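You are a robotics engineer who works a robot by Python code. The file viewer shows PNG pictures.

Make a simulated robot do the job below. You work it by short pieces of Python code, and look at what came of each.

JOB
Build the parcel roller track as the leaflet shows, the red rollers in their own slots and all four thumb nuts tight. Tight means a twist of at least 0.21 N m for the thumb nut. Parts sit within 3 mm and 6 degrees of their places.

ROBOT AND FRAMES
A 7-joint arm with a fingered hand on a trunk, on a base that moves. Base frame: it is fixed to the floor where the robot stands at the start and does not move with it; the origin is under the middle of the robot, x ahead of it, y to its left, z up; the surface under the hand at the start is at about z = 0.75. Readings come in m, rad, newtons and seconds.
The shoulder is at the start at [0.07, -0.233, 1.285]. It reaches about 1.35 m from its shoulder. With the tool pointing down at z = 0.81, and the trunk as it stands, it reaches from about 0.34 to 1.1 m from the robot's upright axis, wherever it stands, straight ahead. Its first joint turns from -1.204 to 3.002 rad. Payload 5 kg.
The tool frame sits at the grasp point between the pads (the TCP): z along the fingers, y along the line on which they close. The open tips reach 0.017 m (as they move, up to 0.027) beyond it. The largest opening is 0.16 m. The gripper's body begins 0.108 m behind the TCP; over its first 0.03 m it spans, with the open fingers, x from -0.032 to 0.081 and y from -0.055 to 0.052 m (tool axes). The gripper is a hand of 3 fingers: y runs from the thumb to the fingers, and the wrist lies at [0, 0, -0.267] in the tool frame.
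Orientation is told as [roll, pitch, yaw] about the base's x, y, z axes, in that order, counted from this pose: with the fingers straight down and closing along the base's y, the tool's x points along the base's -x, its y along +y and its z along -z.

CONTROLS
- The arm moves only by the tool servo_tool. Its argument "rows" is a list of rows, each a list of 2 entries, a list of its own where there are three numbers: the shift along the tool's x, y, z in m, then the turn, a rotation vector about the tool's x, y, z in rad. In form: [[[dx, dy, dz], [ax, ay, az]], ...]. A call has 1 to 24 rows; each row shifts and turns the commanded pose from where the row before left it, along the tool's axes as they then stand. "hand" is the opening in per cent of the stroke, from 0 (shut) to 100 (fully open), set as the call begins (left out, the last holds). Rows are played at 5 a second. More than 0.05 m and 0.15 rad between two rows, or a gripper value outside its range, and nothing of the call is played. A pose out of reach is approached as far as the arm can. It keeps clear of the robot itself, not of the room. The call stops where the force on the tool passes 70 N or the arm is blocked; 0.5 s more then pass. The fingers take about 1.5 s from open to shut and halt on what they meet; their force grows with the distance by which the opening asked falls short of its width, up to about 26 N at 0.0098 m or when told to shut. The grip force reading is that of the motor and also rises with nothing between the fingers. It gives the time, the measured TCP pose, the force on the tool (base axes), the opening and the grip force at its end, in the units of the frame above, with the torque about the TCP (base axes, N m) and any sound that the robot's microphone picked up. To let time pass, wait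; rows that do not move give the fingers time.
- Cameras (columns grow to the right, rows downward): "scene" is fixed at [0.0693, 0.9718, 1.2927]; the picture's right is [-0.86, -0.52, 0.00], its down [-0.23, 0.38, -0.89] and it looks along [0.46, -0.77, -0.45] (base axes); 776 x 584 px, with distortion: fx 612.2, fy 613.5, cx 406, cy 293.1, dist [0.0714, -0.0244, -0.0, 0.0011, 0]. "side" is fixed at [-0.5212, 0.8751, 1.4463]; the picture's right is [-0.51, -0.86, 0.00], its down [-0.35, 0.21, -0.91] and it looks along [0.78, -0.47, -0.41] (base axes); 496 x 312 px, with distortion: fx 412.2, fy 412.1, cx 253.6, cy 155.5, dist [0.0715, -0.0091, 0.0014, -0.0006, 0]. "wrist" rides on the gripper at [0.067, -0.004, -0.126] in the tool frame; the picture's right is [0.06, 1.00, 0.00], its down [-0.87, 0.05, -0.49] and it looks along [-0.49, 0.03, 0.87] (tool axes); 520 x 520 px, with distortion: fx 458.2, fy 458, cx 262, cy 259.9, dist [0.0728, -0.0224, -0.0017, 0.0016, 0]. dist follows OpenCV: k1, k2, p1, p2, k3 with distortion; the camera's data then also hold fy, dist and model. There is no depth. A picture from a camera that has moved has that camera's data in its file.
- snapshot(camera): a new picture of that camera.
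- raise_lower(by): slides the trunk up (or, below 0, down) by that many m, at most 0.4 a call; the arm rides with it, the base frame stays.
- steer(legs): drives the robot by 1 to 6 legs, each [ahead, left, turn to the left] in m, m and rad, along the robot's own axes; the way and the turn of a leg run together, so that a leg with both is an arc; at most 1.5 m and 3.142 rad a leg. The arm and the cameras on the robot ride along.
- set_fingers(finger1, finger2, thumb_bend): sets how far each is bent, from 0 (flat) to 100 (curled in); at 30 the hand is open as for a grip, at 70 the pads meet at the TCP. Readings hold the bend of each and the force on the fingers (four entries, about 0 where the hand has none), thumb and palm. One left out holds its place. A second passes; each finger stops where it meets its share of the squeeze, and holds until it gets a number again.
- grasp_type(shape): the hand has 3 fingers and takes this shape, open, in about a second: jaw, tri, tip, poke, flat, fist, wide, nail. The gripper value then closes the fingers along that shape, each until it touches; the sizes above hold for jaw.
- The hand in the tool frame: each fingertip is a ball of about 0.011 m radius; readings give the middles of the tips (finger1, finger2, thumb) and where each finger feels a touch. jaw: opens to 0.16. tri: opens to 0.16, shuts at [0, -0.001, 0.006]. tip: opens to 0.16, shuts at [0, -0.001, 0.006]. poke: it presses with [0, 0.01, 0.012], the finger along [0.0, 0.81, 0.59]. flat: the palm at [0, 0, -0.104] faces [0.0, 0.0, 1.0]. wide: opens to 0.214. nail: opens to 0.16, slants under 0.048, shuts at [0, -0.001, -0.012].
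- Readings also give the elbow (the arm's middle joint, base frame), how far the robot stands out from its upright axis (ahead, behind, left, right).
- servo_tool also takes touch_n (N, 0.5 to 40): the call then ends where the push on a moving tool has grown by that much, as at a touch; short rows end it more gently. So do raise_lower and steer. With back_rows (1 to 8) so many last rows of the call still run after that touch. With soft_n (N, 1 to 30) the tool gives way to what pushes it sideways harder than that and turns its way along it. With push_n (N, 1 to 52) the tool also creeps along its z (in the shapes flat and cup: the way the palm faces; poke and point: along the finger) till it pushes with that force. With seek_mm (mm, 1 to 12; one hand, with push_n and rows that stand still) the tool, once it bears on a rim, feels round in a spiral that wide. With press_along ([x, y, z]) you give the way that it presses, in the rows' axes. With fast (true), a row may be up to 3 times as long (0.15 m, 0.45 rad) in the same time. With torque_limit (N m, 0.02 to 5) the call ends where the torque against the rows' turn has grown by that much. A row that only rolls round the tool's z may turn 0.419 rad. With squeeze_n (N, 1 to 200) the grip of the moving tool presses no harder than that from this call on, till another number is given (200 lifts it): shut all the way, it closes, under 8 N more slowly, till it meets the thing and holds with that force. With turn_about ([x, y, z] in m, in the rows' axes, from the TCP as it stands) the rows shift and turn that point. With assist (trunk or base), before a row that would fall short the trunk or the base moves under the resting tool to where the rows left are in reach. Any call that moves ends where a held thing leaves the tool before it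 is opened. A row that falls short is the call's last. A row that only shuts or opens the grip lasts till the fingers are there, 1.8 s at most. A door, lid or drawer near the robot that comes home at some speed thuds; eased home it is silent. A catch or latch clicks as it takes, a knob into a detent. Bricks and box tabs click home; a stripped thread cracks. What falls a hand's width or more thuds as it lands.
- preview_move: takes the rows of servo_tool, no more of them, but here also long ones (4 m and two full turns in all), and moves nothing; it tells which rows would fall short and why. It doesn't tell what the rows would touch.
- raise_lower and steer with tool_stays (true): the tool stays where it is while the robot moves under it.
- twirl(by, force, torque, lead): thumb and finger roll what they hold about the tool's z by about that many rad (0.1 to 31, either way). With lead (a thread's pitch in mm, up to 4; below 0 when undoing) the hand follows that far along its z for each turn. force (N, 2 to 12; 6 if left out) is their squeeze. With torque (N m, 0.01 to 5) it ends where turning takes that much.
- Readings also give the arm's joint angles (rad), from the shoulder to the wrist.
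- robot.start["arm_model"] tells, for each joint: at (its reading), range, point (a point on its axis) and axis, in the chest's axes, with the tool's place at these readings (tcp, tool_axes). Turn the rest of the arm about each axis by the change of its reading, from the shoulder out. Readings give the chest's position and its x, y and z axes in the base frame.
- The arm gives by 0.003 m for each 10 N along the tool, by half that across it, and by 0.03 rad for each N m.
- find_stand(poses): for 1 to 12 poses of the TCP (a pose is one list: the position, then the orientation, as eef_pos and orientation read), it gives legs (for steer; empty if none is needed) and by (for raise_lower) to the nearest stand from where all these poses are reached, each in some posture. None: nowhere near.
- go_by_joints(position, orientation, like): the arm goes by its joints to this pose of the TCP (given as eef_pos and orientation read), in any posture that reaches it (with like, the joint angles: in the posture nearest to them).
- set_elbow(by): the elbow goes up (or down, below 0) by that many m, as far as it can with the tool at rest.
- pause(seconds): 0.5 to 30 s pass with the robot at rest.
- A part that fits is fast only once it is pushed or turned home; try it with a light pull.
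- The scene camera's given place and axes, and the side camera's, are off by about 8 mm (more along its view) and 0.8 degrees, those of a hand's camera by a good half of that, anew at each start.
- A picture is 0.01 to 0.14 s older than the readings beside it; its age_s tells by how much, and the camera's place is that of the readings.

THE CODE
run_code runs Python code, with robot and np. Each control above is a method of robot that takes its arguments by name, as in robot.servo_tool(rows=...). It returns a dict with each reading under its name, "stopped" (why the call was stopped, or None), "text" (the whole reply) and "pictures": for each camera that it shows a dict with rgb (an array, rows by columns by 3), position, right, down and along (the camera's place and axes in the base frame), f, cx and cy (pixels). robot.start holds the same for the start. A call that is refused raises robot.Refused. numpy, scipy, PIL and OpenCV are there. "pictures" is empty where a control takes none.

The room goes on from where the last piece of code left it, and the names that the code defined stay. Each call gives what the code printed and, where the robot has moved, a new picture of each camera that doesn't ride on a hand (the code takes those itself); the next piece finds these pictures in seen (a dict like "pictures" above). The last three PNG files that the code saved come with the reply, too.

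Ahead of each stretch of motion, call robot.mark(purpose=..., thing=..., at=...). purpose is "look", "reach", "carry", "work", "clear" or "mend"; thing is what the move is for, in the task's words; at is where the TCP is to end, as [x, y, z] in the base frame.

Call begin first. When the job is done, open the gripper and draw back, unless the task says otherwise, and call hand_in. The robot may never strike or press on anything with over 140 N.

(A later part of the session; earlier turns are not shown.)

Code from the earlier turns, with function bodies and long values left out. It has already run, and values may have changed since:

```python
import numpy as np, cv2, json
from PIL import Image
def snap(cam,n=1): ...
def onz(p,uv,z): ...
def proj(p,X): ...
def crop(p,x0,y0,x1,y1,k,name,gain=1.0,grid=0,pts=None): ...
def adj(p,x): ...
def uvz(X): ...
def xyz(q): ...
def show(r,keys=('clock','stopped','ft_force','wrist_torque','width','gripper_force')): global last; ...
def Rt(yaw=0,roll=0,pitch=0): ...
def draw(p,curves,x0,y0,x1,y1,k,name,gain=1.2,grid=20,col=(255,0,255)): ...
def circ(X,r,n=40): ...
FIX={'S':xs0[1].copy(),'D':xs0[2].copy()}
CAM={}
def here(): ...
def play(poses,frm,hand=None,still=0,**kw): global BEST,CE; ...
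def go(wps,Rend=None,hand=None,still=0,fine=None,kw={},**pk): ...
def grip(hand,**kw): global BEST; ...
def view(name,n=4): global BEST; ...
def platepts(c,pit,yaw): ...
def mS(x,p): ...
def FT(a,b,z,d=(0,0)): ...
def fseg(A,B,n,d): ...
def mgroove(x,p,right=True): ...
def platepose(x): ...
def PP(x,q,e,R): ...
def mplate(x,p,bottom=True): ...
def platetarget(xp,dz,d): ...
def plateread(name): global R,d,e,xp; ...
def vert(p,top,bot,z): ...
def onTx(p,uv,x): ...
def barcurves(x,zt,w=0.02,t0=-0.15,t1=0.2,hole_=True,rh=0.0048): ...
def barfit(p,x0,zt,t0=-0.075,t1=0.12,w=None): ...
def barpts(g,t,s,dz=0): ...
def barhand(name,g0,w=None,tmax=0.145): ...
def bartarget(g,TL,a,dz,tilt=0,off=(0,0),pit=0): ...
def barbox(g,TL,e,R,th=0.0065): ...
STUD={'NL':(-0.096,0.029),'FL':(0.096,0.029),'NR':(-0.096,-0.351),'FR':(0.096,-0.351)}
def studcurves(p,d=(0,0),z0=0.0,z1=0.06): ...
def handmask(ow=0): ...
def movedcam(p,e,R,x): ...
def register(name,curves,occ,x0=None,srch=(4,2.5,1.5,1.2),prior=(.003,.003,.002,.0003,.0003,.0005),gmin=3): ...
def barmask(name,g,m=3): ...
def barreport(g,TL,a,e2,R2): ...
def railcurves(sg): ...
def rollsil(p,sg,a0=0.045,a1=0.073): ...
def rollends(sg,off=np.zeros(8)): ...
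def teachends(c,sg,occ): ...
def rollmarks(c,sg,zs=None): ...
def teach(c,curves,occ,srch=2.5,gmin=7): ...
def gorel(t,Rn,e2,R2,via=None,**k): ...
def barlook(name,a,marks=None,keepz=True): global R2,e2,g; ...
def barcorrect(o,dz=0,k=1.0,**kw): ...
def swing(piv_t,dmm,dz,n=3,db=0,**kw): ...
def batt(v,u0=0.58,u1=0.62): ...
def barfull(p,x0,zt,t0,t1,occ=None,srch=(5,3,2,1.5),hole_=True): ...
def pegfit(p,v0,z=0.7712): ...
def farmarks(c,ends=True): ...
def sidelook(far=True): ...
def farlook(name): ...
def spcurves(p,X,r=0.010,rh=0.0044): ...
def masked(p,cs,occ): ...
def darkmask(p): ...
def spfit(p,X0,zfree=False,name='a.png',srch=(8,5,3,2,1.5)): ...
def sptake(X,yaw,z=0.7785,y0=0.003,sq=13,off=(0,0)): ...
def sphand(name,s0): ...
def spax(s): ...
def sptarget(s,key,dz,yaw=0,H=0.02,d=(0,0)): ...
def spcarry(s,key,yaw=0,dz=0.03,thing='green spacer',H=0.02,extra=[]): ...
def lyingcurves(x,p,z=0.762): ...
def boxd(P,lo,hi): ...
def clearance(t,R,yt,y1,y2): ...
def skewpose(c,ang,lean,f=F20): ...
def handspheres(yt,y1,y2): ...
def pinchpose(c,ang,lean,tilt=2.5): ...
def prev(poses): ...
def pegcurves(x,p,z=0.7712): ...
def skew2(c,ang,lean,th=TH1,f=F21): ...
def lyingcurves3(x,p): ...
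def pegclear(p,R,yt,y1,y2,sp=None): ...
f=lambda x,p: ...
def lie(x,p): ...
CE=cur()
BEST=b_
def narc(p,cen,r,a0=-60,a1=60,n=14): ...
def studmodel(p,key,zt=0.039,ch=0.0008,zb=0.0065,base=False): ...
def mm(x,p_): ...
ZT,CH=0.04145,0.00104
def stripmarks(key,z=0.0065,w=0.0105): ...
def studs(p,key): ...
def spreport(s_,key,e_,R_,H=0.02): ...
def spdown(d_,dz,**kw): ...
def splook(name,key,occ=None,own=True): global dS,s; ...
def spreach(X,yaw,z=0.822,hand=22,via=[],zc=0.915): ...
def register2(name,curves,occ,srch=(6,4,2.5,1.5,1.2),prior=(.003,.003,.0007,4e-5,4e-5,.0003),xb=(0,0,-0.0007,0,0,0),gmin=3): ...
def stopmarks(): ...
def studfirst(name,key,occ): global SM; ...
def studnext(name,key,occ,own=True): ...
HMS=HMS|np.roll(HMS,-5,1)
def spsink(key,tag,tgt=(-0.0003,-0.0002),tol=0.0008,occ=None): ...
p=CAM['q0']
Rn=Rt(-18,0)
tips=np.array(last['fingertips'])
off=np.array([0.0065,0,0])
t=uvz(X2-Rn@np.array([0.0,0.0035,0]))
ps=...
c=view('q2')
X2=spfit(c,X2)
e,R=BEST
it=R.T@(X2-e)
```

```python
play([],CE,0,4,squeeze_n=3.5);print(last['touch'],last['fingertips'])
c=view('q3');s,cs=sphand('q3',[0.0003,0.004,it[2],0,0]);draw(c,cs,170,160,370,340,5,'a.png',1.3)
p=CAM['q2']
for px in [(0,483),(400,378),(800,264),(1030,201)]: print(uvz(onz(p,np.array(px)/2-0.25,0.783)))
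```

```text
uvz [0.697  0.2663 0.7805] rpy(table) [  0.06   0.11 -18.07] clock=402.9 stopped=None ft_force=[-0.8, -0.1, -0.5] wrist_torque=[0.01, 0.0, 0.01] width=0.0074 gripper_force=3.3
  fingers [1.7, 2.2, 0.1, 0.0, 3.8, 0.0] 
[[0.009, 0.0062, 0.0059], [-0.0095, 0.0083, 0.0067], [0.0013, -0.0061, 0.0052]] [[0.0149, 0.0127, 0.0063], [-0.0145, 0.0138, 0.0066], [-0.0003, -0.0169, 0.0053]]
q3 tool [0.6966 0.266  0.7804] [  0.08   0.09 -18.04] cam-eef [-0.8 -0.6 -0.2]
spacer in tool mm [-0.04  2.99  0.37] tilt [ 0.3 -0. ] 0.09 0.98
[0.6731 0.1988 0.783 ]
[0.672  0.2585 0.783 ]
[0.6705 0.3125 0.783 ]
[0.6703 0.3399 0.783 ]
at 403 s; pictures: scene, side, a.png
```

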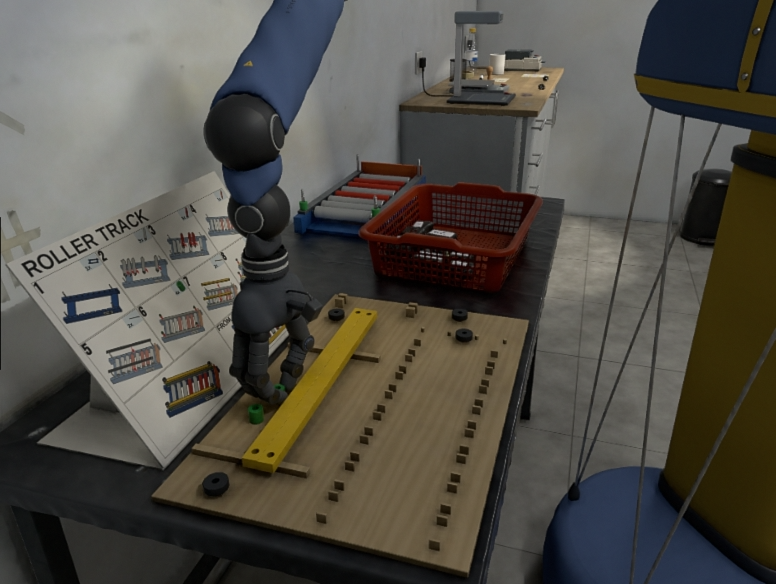

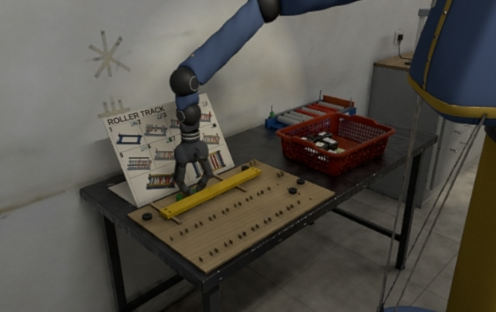

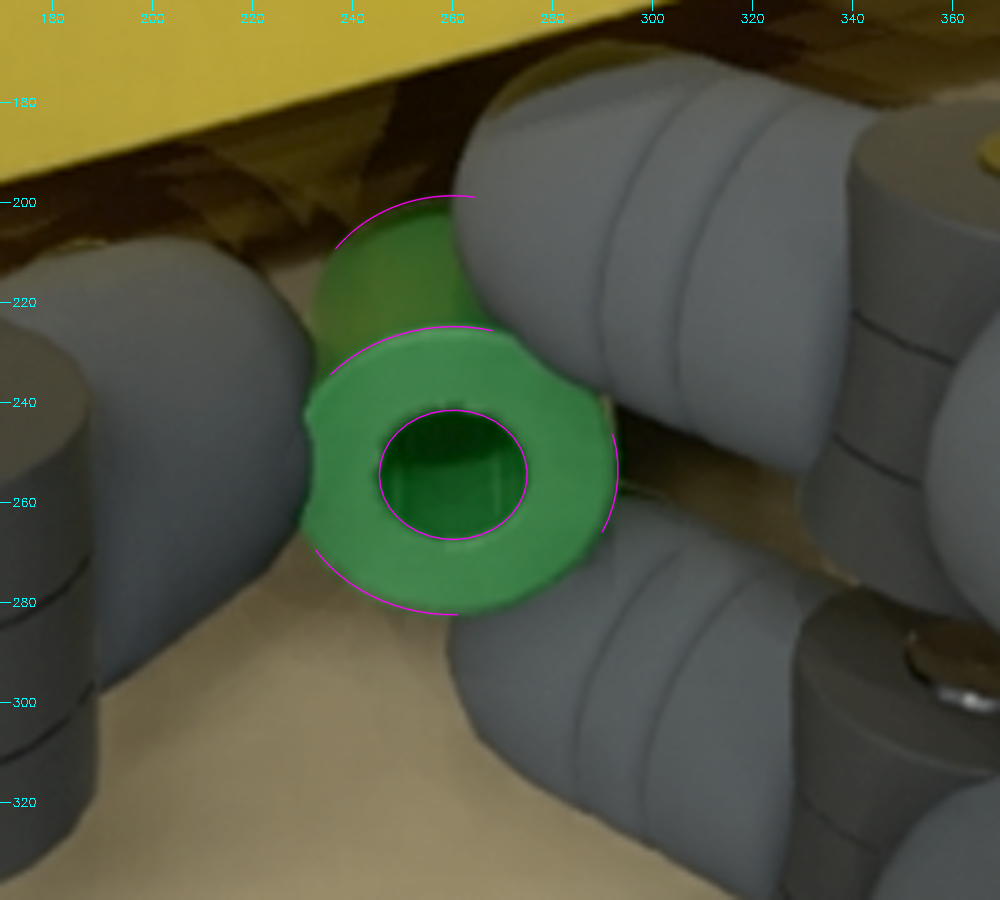

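```python
s_=s.copy();s_[3:]*=0.3
spcarry(s_,'FR',0,0.032,extra=[(0.725,-0.12,0.925)])
print(last['touch'],last['fingertips'])
c=view('r0');s,cs=sphand('r0',s)
HMS=HMS|np.roll(HMS,-3,1)
c_,eS,RS,pts=studfirst('r0','FR',HMS);dS=spreport(s,'FR',eS,RS)
draw(c_,[[k] for k in pts]+cs+[proj(c_,k) for k in SM],0,0,520,520,2,'b.png',1.3)
draw(c_,[proj(c_,k) for k in studmodel(c_,'FR',ZT,CH,base=True)]+cs,200,140,330,300,7,'a.png',1.3,10)
```

```text
preview: every row is in reach
uvz [ 0.9706 -0.8072  0.9056] rpy(table) [-0.06 -0.29 -0.13] clock=410.5 stopped=None ft_force=[0.2, 0.1, -0.2] wrist_torque=[0.04, 0.02, -0.02] width=0.0054 gripper_force=3.7
  rows 29 err mm [-3.6 -1.2 -1.3] deg [-0.06 -0.19 -0.13] q [1.37, 1.662, -1.857, 1.117, -1.122, 0.213, 0.195]
  fingers [2.7, 2.3, 0.0, 0.0, 3.5, 0.1] 
[[0.0092, 0.0068, 0.0062], [-0.0092, 0.0082, 0.0059], [-0.0008, -0.0063, 0.0061]] [[0.015, 0.0132, 0.0068], [-0.0149, 0.013, 0.0064], [-0.0003, -0.0169, 0.0053]]
r0 tool [ 0.9716 -0.807   0.9055] [-0.06 -0.39 -0.09] cam-eef [ 1.9  0.6 -0.2]
spacer in tool mm [-0.5   3.47  4.49] tilt [ 0.8 -4.8] 0.17 1.0
register: shift mm [ 0.48  0.28 -0.65] rot deg [-0.  0. -0.] res 0.1 n 38
  marks 16
  bottom rel. stud tip mm [-1.79 -1.81 25.92] tilt deg [-0.4 -4.8]
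at 411 s; pictures: scene, side, b.png, a.png
```

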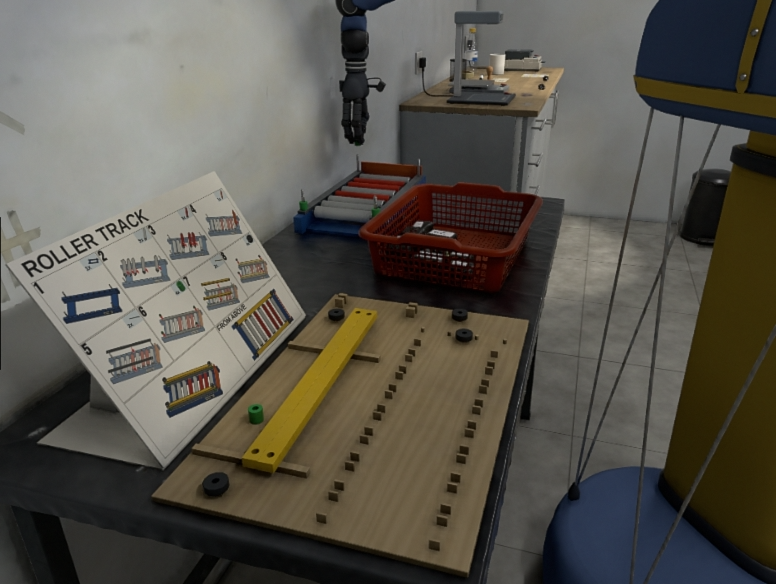

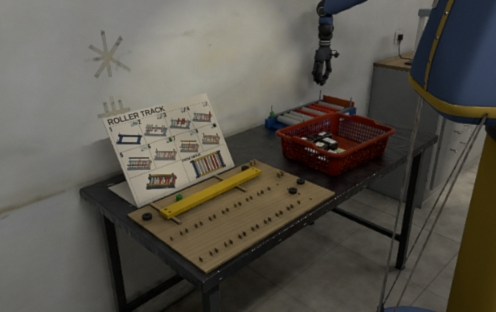

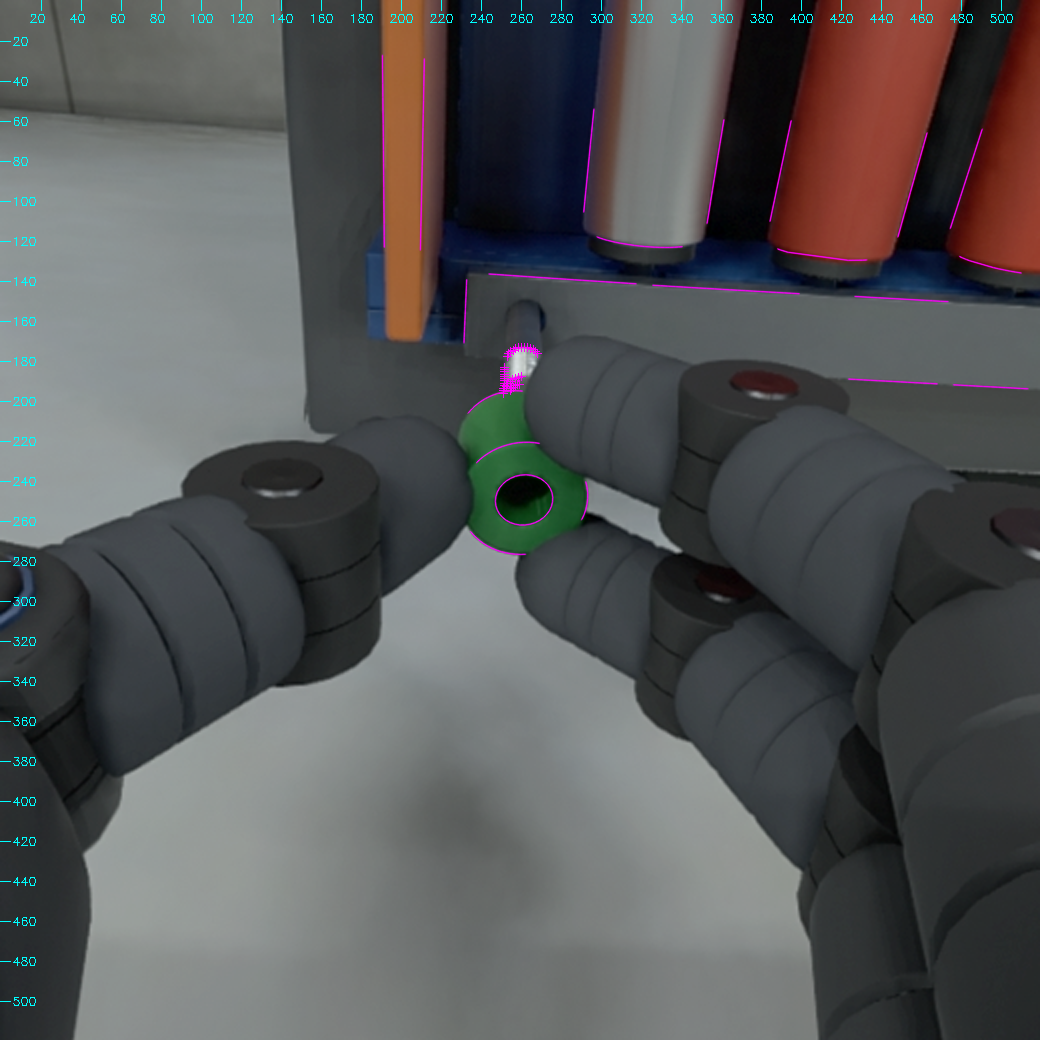

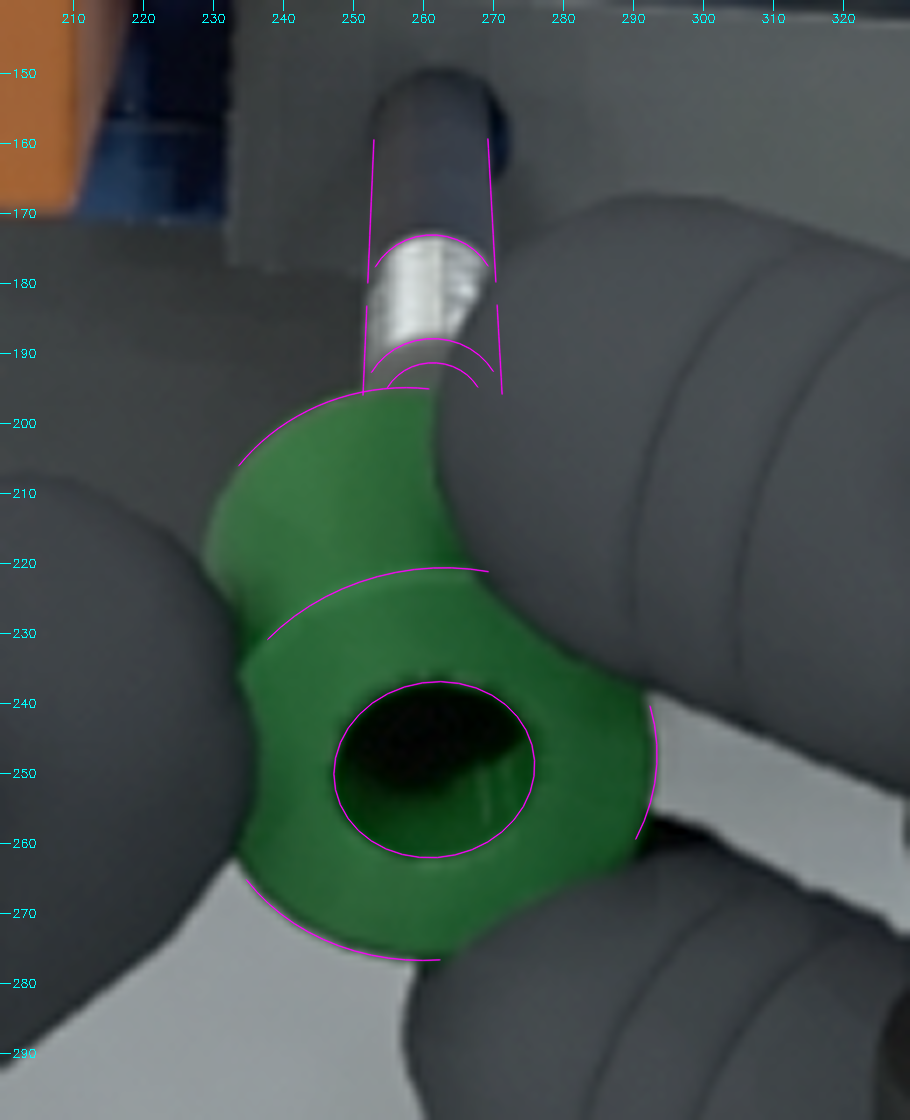

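```python
robot.mark(purpose='carry',thing='green spacer',at=list(FT(*STUD['FR'],0.055)))
def splook(name,key,occ=None,own=True,n=4):
    global s,dS
    occ=HMS if occ is None else occ
    p_=view(name,n);s,cs_=sphand(name,s);c_,e_,R_,pts=studnext(name,key,occ,own);dS=spreport(s,key,e_,R_)
    draw(c_,[proj(c_,k) for k in studmodel(c_,key,ZT,CH,base=True)]+cs_,200,140,330,300,7,'a.png',1.3,10)
    draw(c_,[[k] for k in pts],0,80,520,400,2,'b.png',1.3)
spdown(dS-np.array([0.0002+0.0006,-0.0004+0.0009,0]),0.001)
print(last['touch'])
splook('r1','FR',n=2)
```

```text
uvz [ 0.9724 -0.804   0.8838] rpy(table) [-0.06 -0.29 -0.13] clock=411.6 stopped=None ft_force=[-1.3, 0.1, -0.1] wrist_torque=[0.0, 0.0, 0.02] width=0.0066 gripper_force=3.2
  rows 4 err mm [-1.8  0.7  3.2] deg [ 0.    0.1  -0.04] q [1.337, 1.639, -1.89, 1.105, -1.061, 0.243, 0.222]
  fingers [3.1, 3.0, 0.0, 0.0, 4.5, 0.0] 
[[0.0096, 0.0067, 0.0062], [-0.0093, 0.0065, 0.0049], [0.0004, -0.006, 0.0049]]
r1 tool [ 0.9732 -0.8047  0.8832] [-0.1  -0.34 -0.13] cam-eef [ 1.5 -1.5 -1.2]
spacer in tool mm [-0.34  3.12  3.78] tilt [ 0.4 -2.7] 0.18 1.0
register: shift mm [-0.46  0.16 -1.03] rot deg [-0.    -0.001  0.006] res 0.11 n 191
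  bottom rel. stud tip mm [-1.21  0.64  3.88] tilt deg [-0.1 -2.8]
at 412 s; pictures: scene, side, a.png, b.png
```

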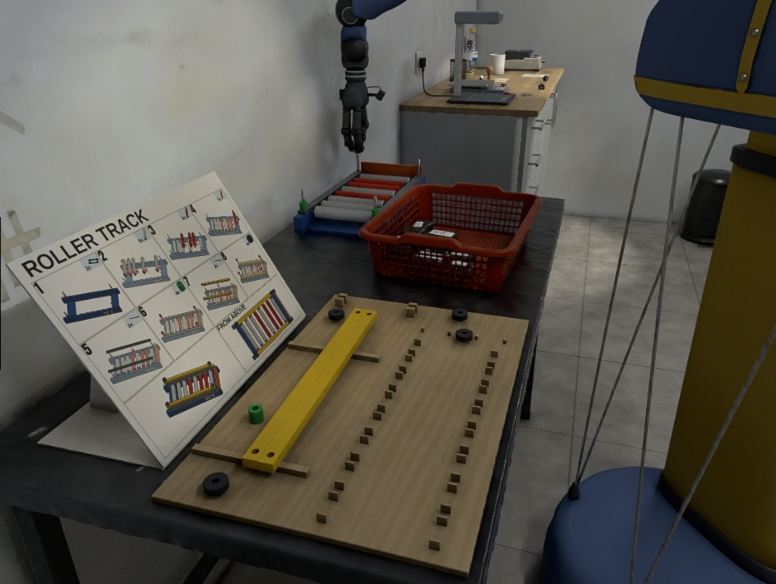

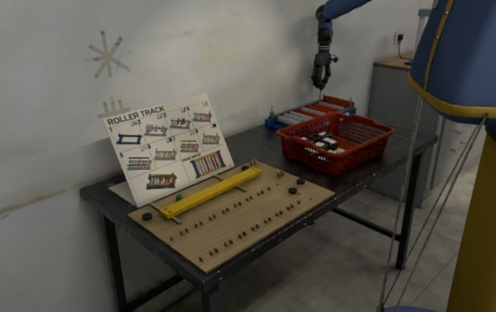

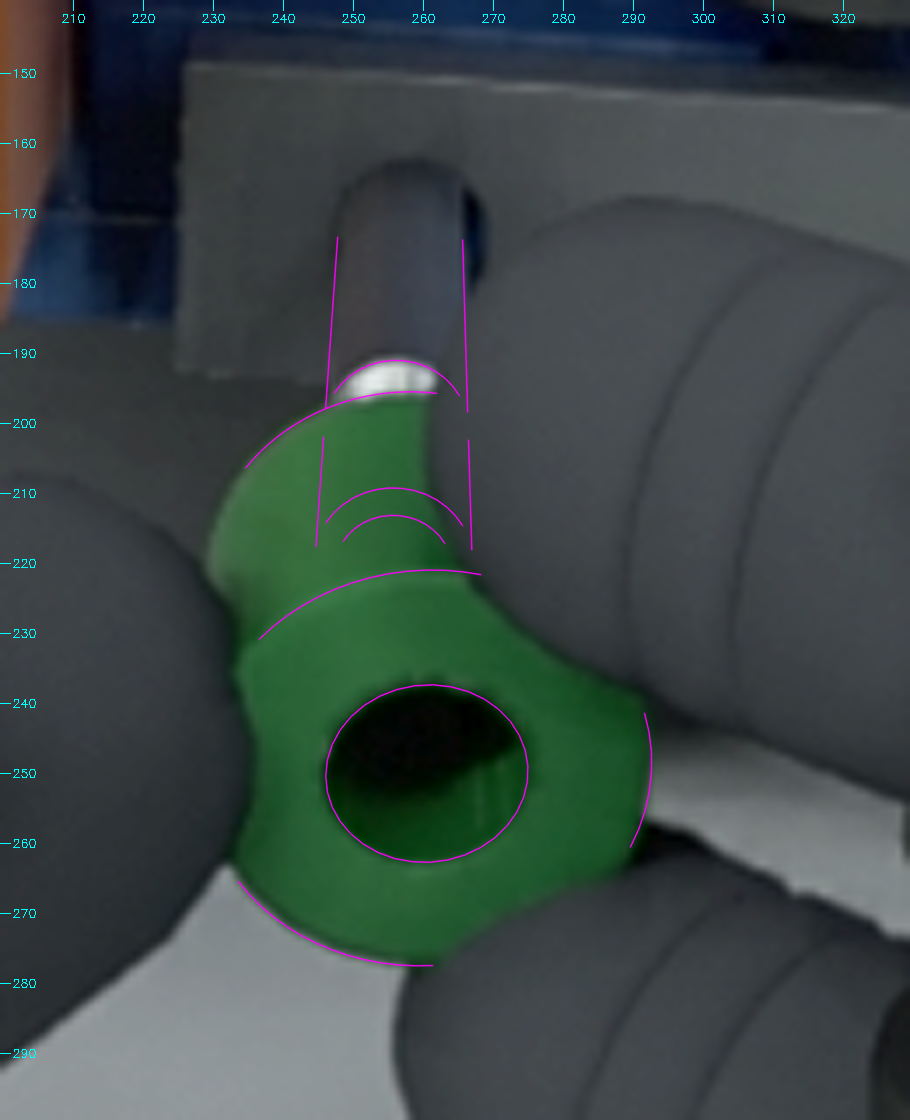

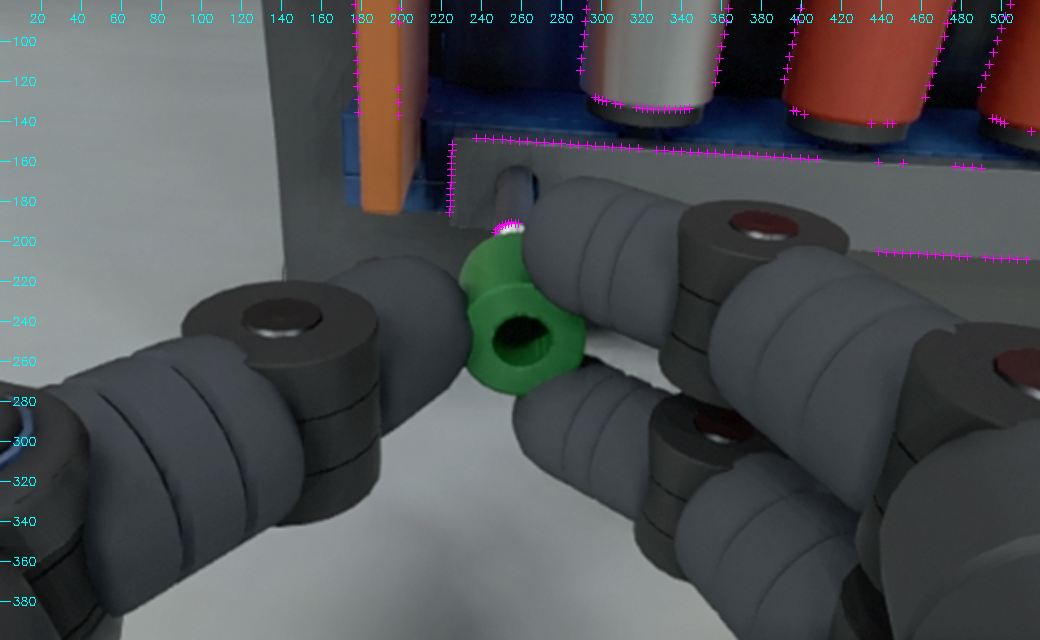

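```python
spsink('FR','r2',tgt=(0.0001,-0.0004),tol=0.001)
```

```text
uvz [ 0.9728 -0.8042  0.8816] rpy(table) [-0.06 -0.4  -0.13] clock=412.9 stopped=None ft_force=[-0.2, 0.2, 0.5] wrist_torque=[-0.02, -0.02, 0.0] width=0.0066 gripper_force=3.1
  rows 1 err mm [-1.6  1.5  1.1] deg [ 0.04 -0.06  0.  ] q [1.332, 1.637, -1.892, 1.103, -1.056, 0.246, 0.223]
  fingers [3.1, 3.0, 0.0, 0.0, 4.6, 0.1] 
r20 tool [ 0.9732 -0.8047  0.8812] [-0.09 -0.43 -0.05] cam-eef [ 0.9 -1.  -0.9]
spacer in tool mm [-0.41  3.13  3.92] tilt [ 0.4 -2.8] 0.17 1.0
register: shift mm [-0.31 -0.11 -1.13] rot deg [-0.001 -0.001 -0.033] res 0.13 n 190
  bottom rel. stud tip mm [-0.88  0.39  1.64] tilt deg [ 0.  -2.9]
uvz [ 0.975  -0.8044  0.8795] rpy(table) [-0.06 -0.29 -0.13] clock=413.3 stopped=None ft_force=[0.0, 0.2, -0.1] wrist_torque=[0.01, 0.02, -0.02] width=0.0066 gripper_force=3.9
  rows 1 err mm [ 0.9  1.  -1.2] deg [ 0.04  0.14 -0.08] q [1.33, 1.632, -1.894, 1.094, -1.054, 0.251, 0.222]
  fingers [3.2, 3.0, 0.1, 0.1, 4.6, 0.0] 
r21 tool [ 0.9748 -0.8049  0.8801] [-0.07 -0.32 -0.08] cam-eef [-0.4 -0.9  1.2]
spacer in tool mm [-0.35  3.13  3.8 ] tilt [ 0.5 -2.7] 0.18 1.0
register: shift mm [-0.1  -0.16 -0.95] rot deg [ 0.    -0.001 -0.033] res 0.11 n 190
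  bottom rel. stud tip mm [0.73 0.2  0.87] tilt deg [-0.1 -2.8]
uvz [ 0.975  -0.805   0.8744] rpy(table) [-0.06 -0.29 -0.13] clock=414.4 stopped=None ft_force=[0.2, -0.7, 0.6] wrist_torque=[-0.01, 0.0, -0.03] width=0.0066 gripper_force=3.0
  rows 4 err mm [0.6 0.2 0.2] deg [ 0.01  0.03 -0.05] q [1.321, 1.627, -1.901, 1.091, -1.04, 0.258, 0.227]
  fingers [3.2, 3.0, 0.0, 0.0, 4.7, 0.1] 
[[0.0083, 0.0075, 0.0066], [-0.0088, 0.0075, 0.0065], [0.0005, -0.0061, 0.0049]]
r2s tool [ 0.9749 -0.8052  0.8743] [-0.08 -0.32 -0.1 ] cam-eef [-0.3 -0.5 -0.2]
spacer in tool mm [-0.27  3.11  3.65] tilt [ 0.6 -2.5] 0.16 0.99
register: shift mm [ 0.12 -0.17 -0.22] rot deg [0.001 0.    0.021] res 0.11 n 184
  bottom rel. stud tip mm [ 0.94 -0.08 -4.04] tilt deg [-0.3 -2.5]
at 414 s; pictures: scene, side, a.png, b.png
```

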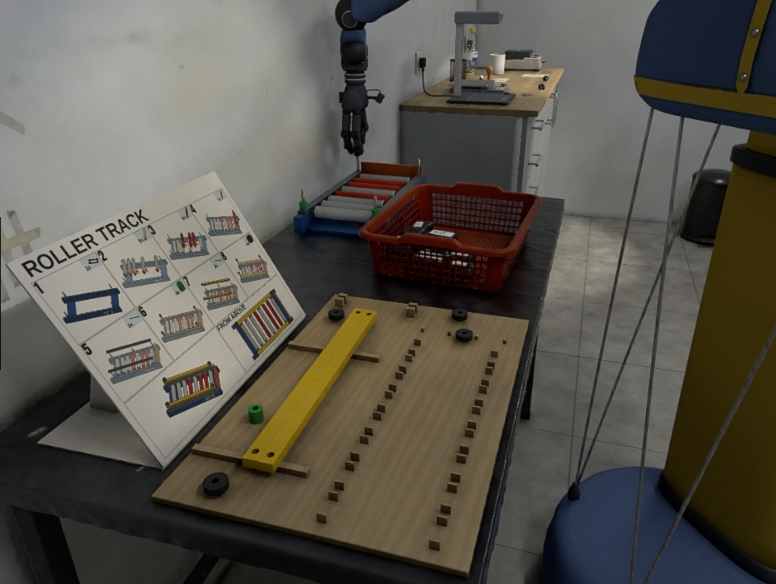

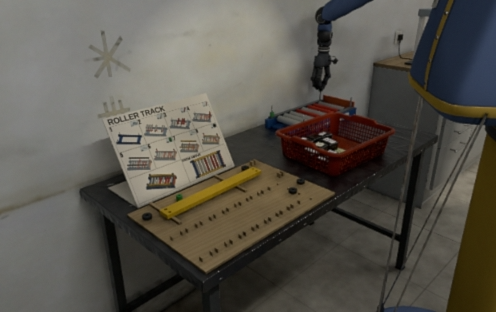

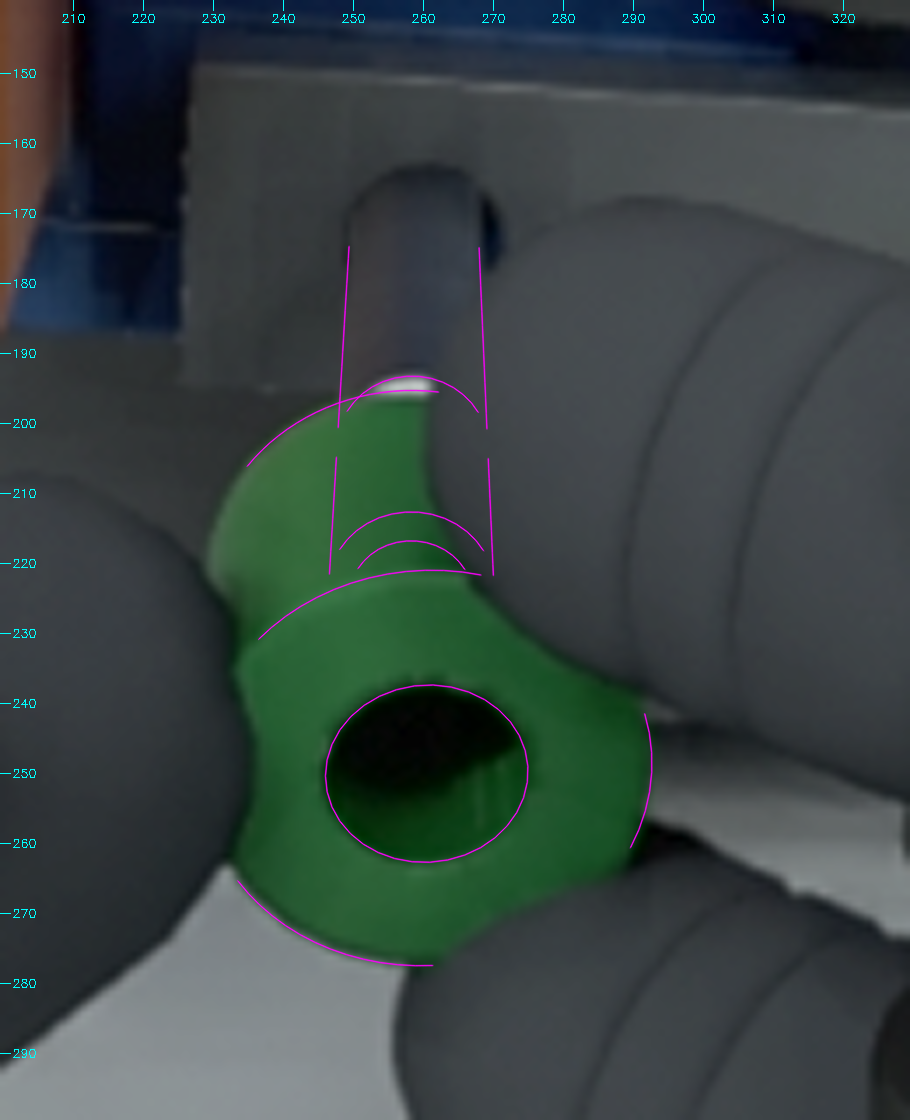

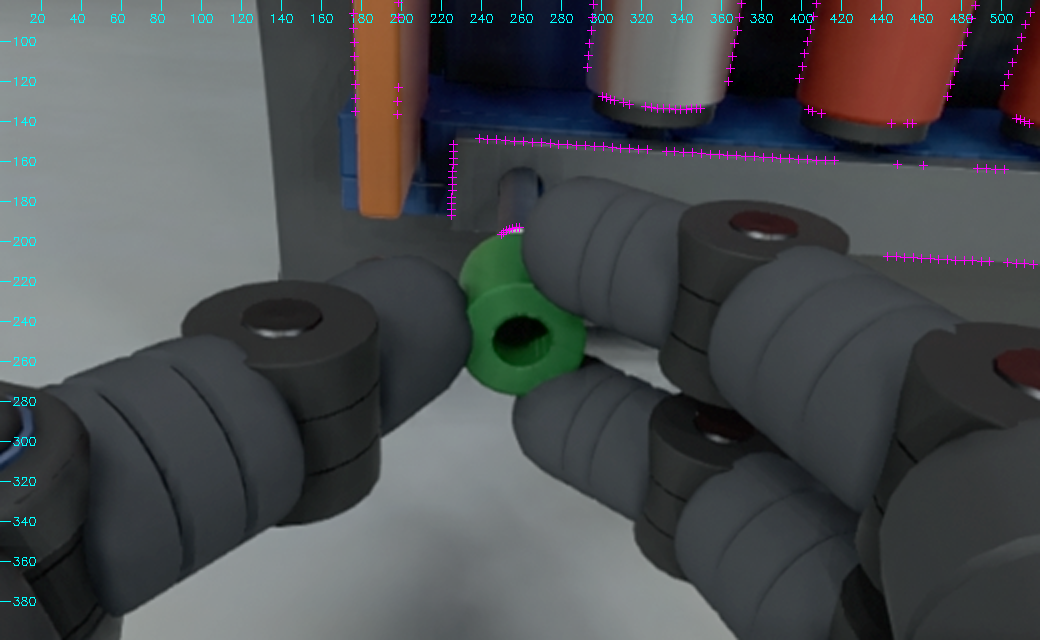

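```python
b=uvz(BEST[0])
go([b+[-0.0002,-0.0006,-0.008],np.r_[b[:2]+[-0.0002,-0.0006],0.849]],None,fine=True,acc=0.005,blend=0.004)
robot.mark(purpose='clear',thing='green spacer',at=list(xyz(b+[0,0,0.05])))
grip(16)
c=view('r4');c_,e_,R_,pts=studnext('r4','FR',HMS,False)
draw(c_,[proj(c_,circ(FT(*STUD['FR'],z_),0.01,40)) for z_ in(0.0065,0.0265)],180,140,350,310,6,'a.png',1.3,10)
S=adj(snap('scene',4),FIX['S'])
q=proj(S,xyz([0.7043,0.3187,0.779])).round().astype(int)
draw(S,[proj(S,circ(xyz([0.7043,0.3187,0.779]),0.01,30))],q[0]-30,q[1]-25,q[0]+40,q[1]+30,14,'b.png',1.1,10)
```

```text
uvz [ 0.9749 -0.8064  0.8495] rpy(table) [-0.06 -0.29 -0.13] clock=415.7 stopped=None ft_force=[-0.7, -1.4, 0.1] wrist_torque=[-0.01, 0.0, 0.04] width=0.0069 gripper_force=3.0
  rows 5 err mm [ 0.2 -0.6  0.5] deg [ 0.02  0.04 -0.03] q [1.278, 1.597, -1.934, 1.068, -0.97, 0.295, 0.257]
  fingers [3.1, 2.0, 0.1, 0.1, 4.1, 0.1] 
uvz [ 0.9756 -0.8059  0.8495] rpy(table) [-0.06 -0.4  -0.13] clock=416.9 stopped=None ft_force=[0.3, 0.0, -0.1] wrist_torque=[-0.01, -0.01, 0.0] width=0.0239 gripper_force=0.0
  fingers [0.0, 0.1, 0.1, 0.1, 0.0, 0.0] 
  tips [[0.015, 0.0229, 0.0058], [-0.0144, 0.0228, 0.0065], [-0.0003, -0.0254, 0.0053]]
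r4 tool [ 0.975  -0.8053  0.8493] [-0.09 -0.41 -0.1 ] cam-eef [-1.2  1.3 -0.4]
register: shift mm [ 0.45  0.27 -0.69] rot deg [ 0.    -0.    -0.029] res 0.16 n 130
at 417 s; pictures: scene, side, a.png, b.png
```

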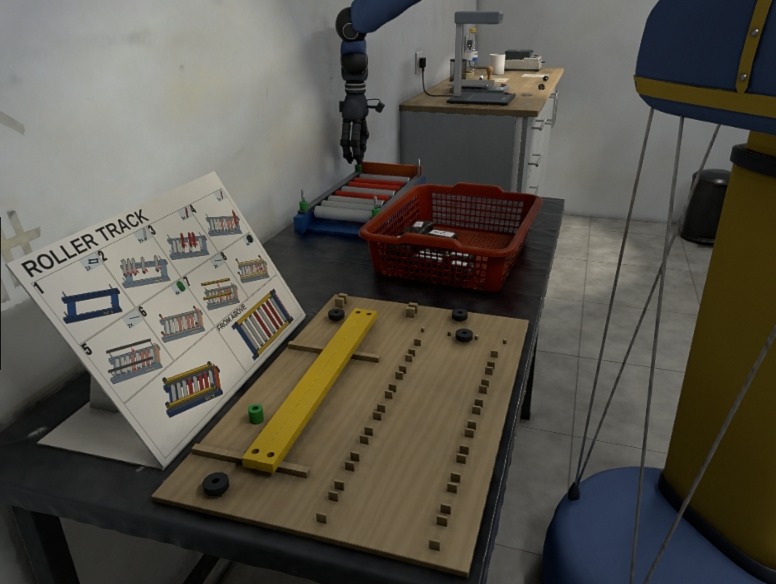

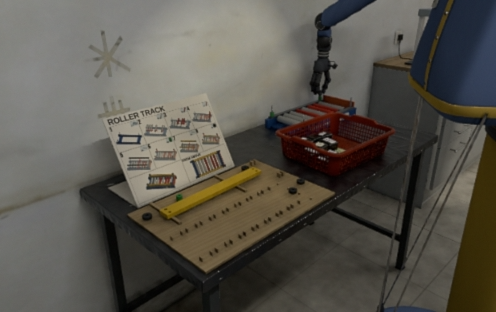

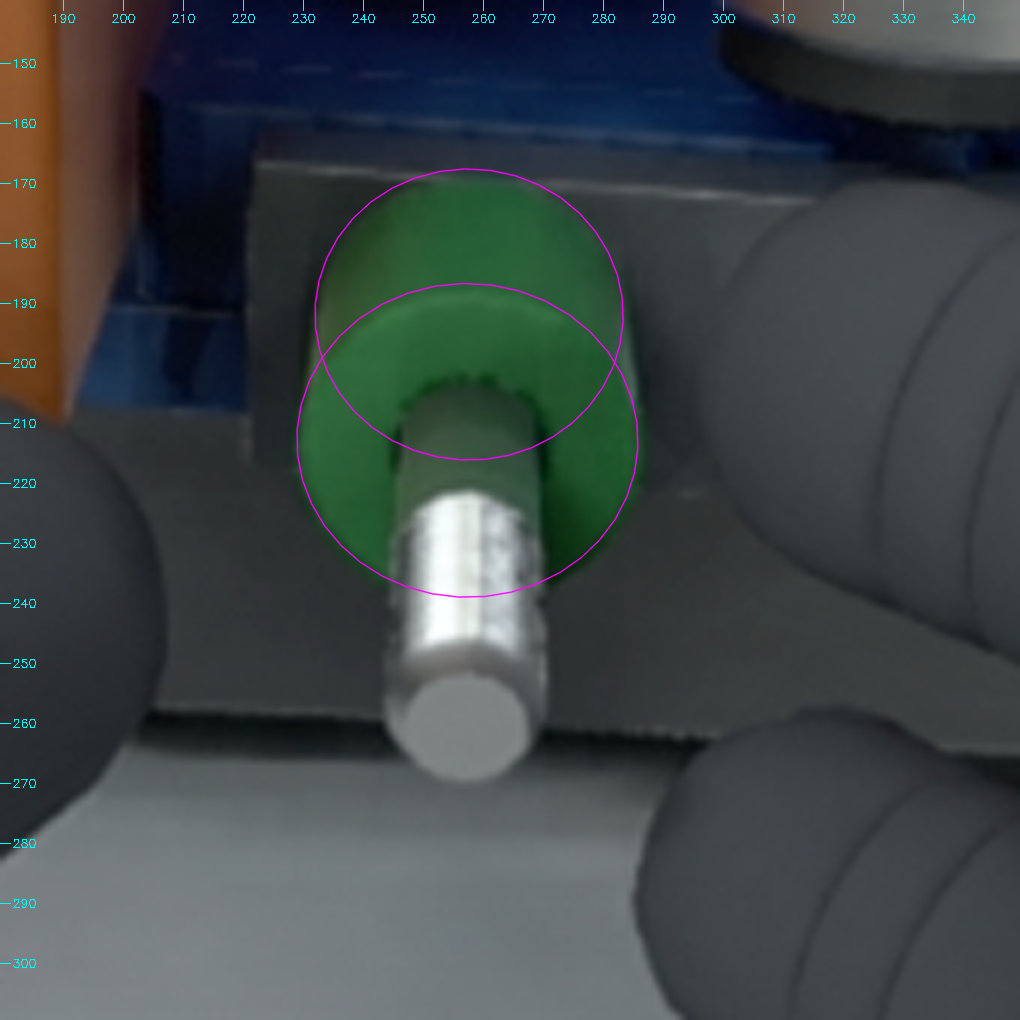

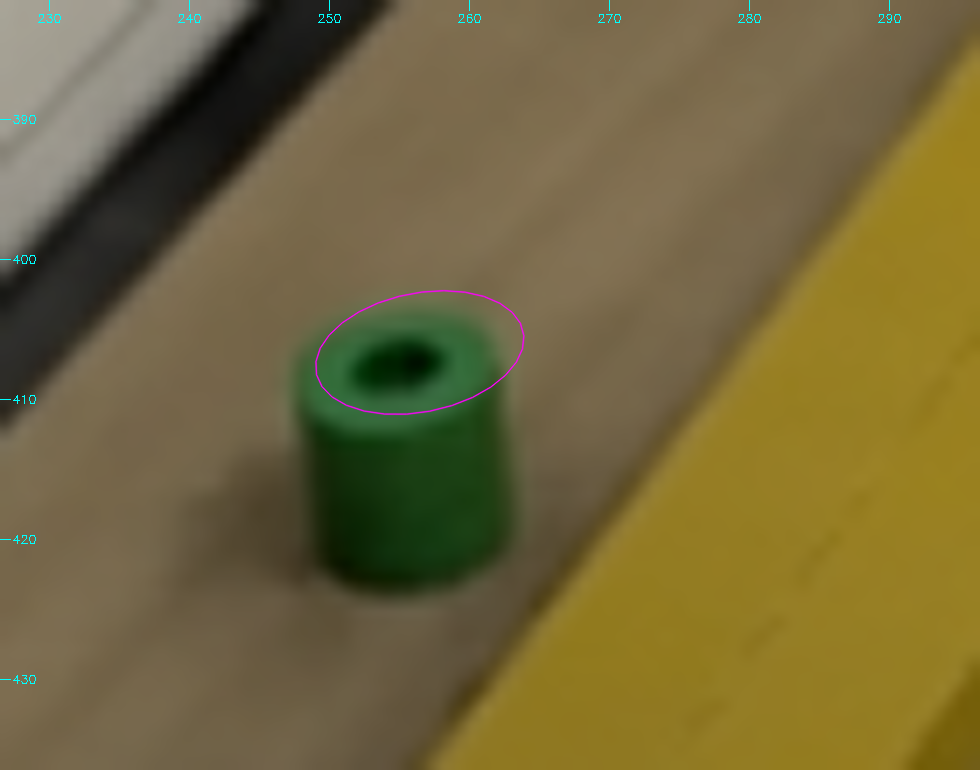

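```python
X1=xyz([0.7045,0.3215,0.779])
spreach(X1,0,z=0.818,hand=19,via=[(0.735,-0.10,0.92)])
c=view('s0');X1=spfit(c,X1);Image.fromarray(c['rgb']).resize((1040,1040),Image.BICUBIC).save('b.png')
```

```text
preview: every row is in reach
uvz [0.7028 0.3191 0.8182] rpy(table) [-0.11  0.    0.21] clock=425.1 stopped=None ft_force=[-0.7, 0.0, 0.1] wrist_torque=[0.0, 0.01, 0.03] width=0.0283 gripper_force=0.1
  rows 30 err mm [-1.7  1.6  0.2] deg [-0.11 -0.    0.21] q [1.405, 0.264, -1.887, 1.236, -1.182, -0.04, 1.676]
  fingers [0.0, 0.0, 0.1, 0.0, 0.0, 0.0] 
s0 tool [0.7022 0.319  0.8178] [-0.11  0.01  0.2 ] cam-eef [-1.3 -0.2 -0.8]
spacer [0.7047 0.3203 0.779 ] r [9.94 4.46] 0.1 1.0
at 425 s; pictures: scene, side, a.png, b.png
```

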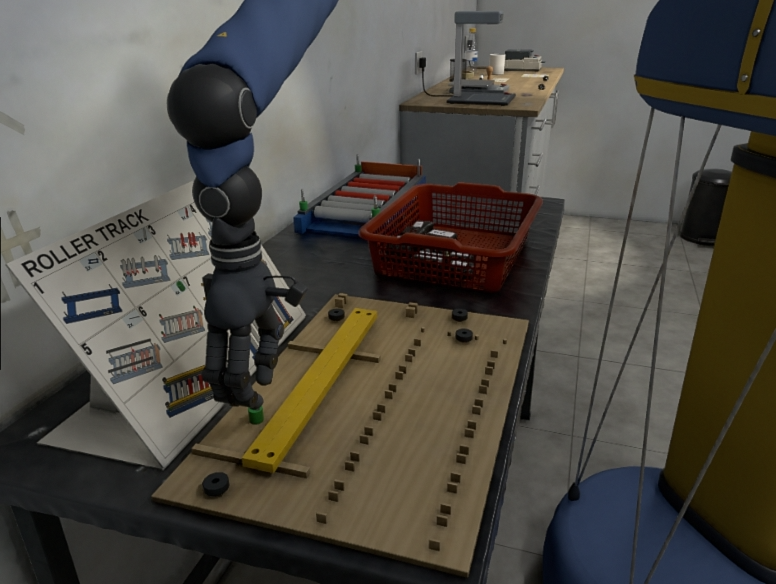

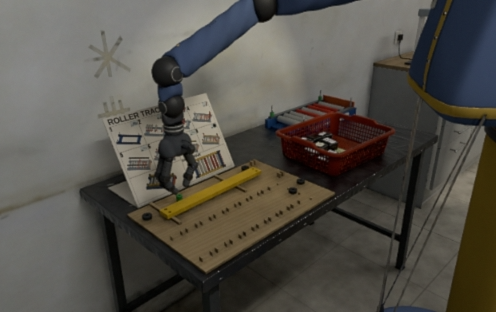

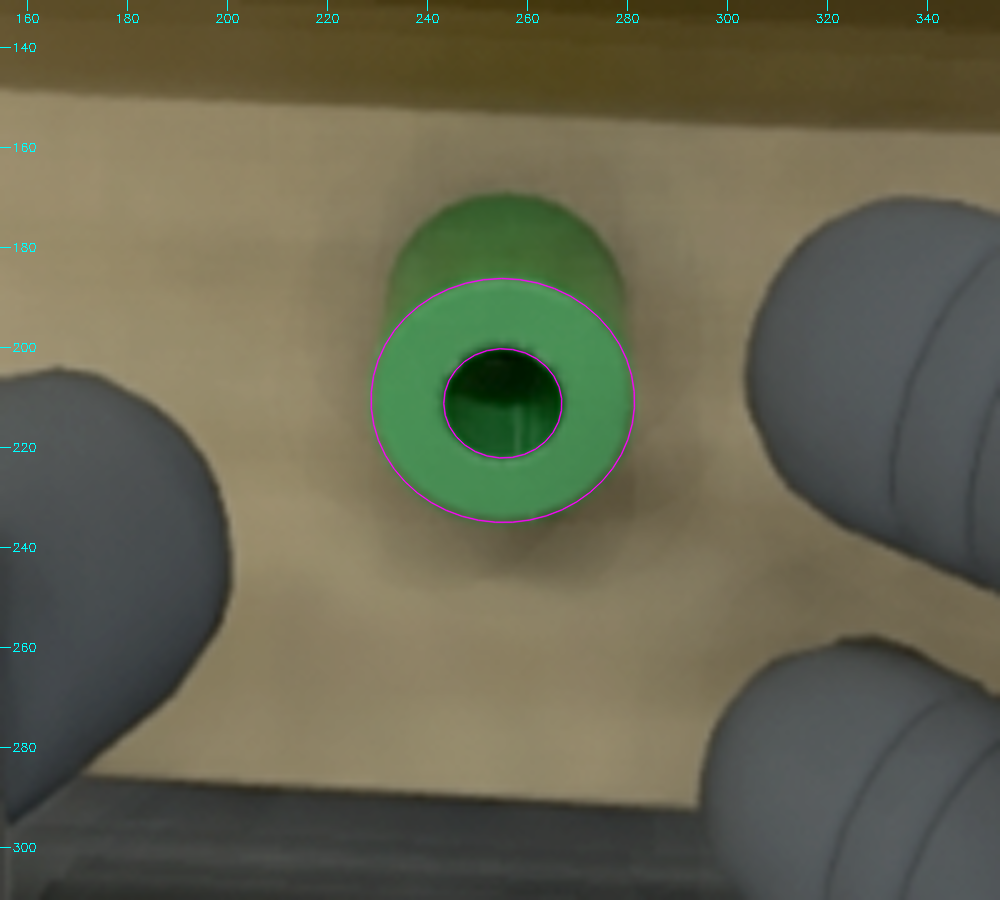

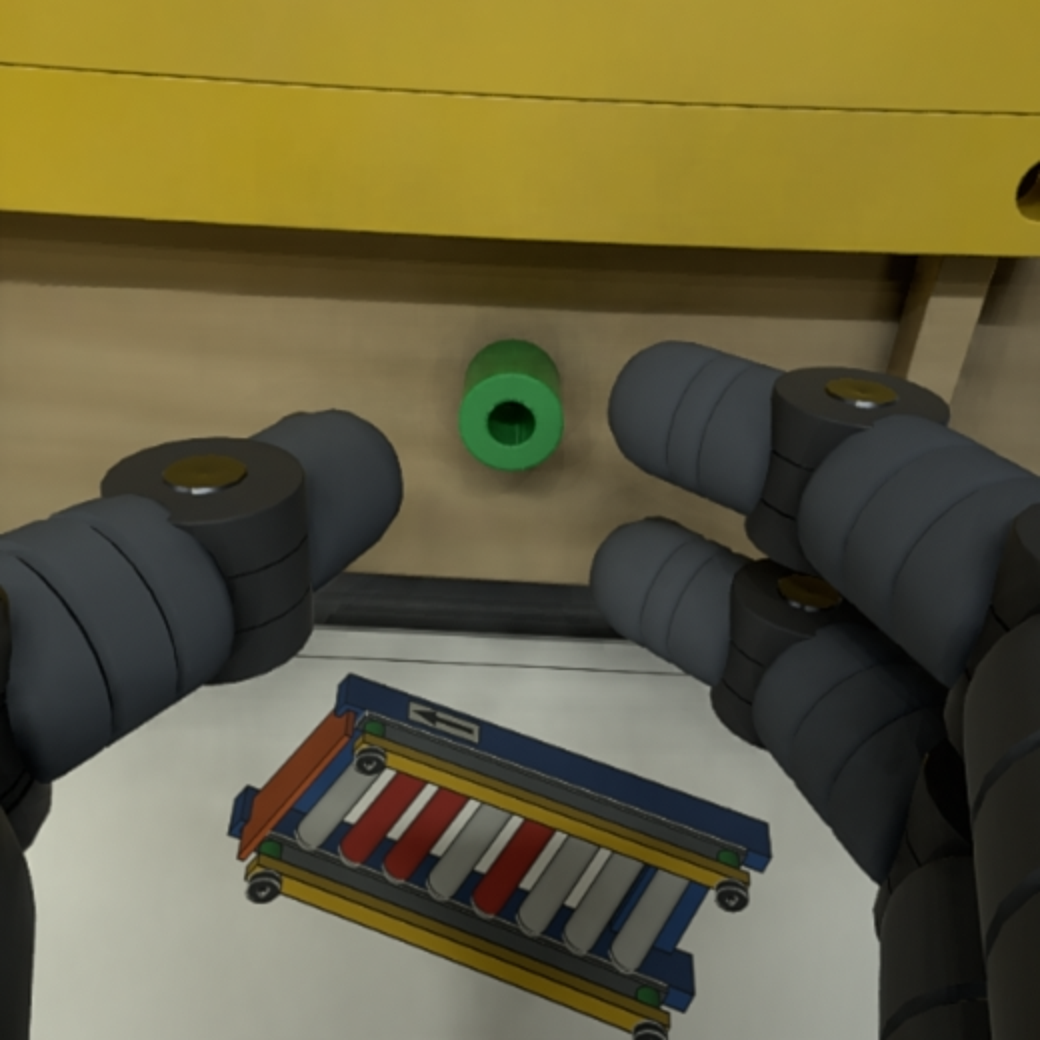

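```python
crop(CAM['s0'],105,330,395,520,4,'c.png',1.2)
sptake(X1,0,z=0.7795,y0=0.004)
c=view('s1');Xb=spfit(c,X1,name='b.png');e,R=BEST;it=R.T@(Xb-e);print('in tool',np.round(1000*it,1))
if abs(it[0])<0.0022 and abs(it[1]-0.004)<0.0025 and it[2]<0.0015:
    play([],CE,0,5,squeeze_n=4.5);print(last['touch'])
    c=view('s2');s,cs=sphand('s2',[0.0,0.004,it[2],0,0]);draw(c,cs,170,160,370,340,5,'a.png',1.3)
```

```text
uvz [0.7049 0.3133 0.7795] rpy(table) [-0.11  0.    0.21] clock=426.5 stopped=None ft_force=[0.3, -0.1, 0.2] wrist_torque=[-0.01, 0.03, -0.02] width=0.0283 gripper_force=0.0
  rows 5 err mm [ 0.1 -2.9  0. ] deg [-0.11 -0.    0.21] q [1.361, 0.257, -1.897, 1.19, -1.147, -0.056, 1.642]
  fingers [0.0, 0.0, 0.0, 0.0, 0.0, 0.0] 
s1 tool [0.7054 0.3134 0.779 ] [-0.12  0.02  0.21] cam-eef [ 1.  0. -1.]
spacer [0.7042 0.3205 0.779 ] r [9.91 4.45] 0.12 1.0
in tool [ 1.1  7.2 -0. ]
at 427 s; pictures: scene, side, c.png, b.png
```

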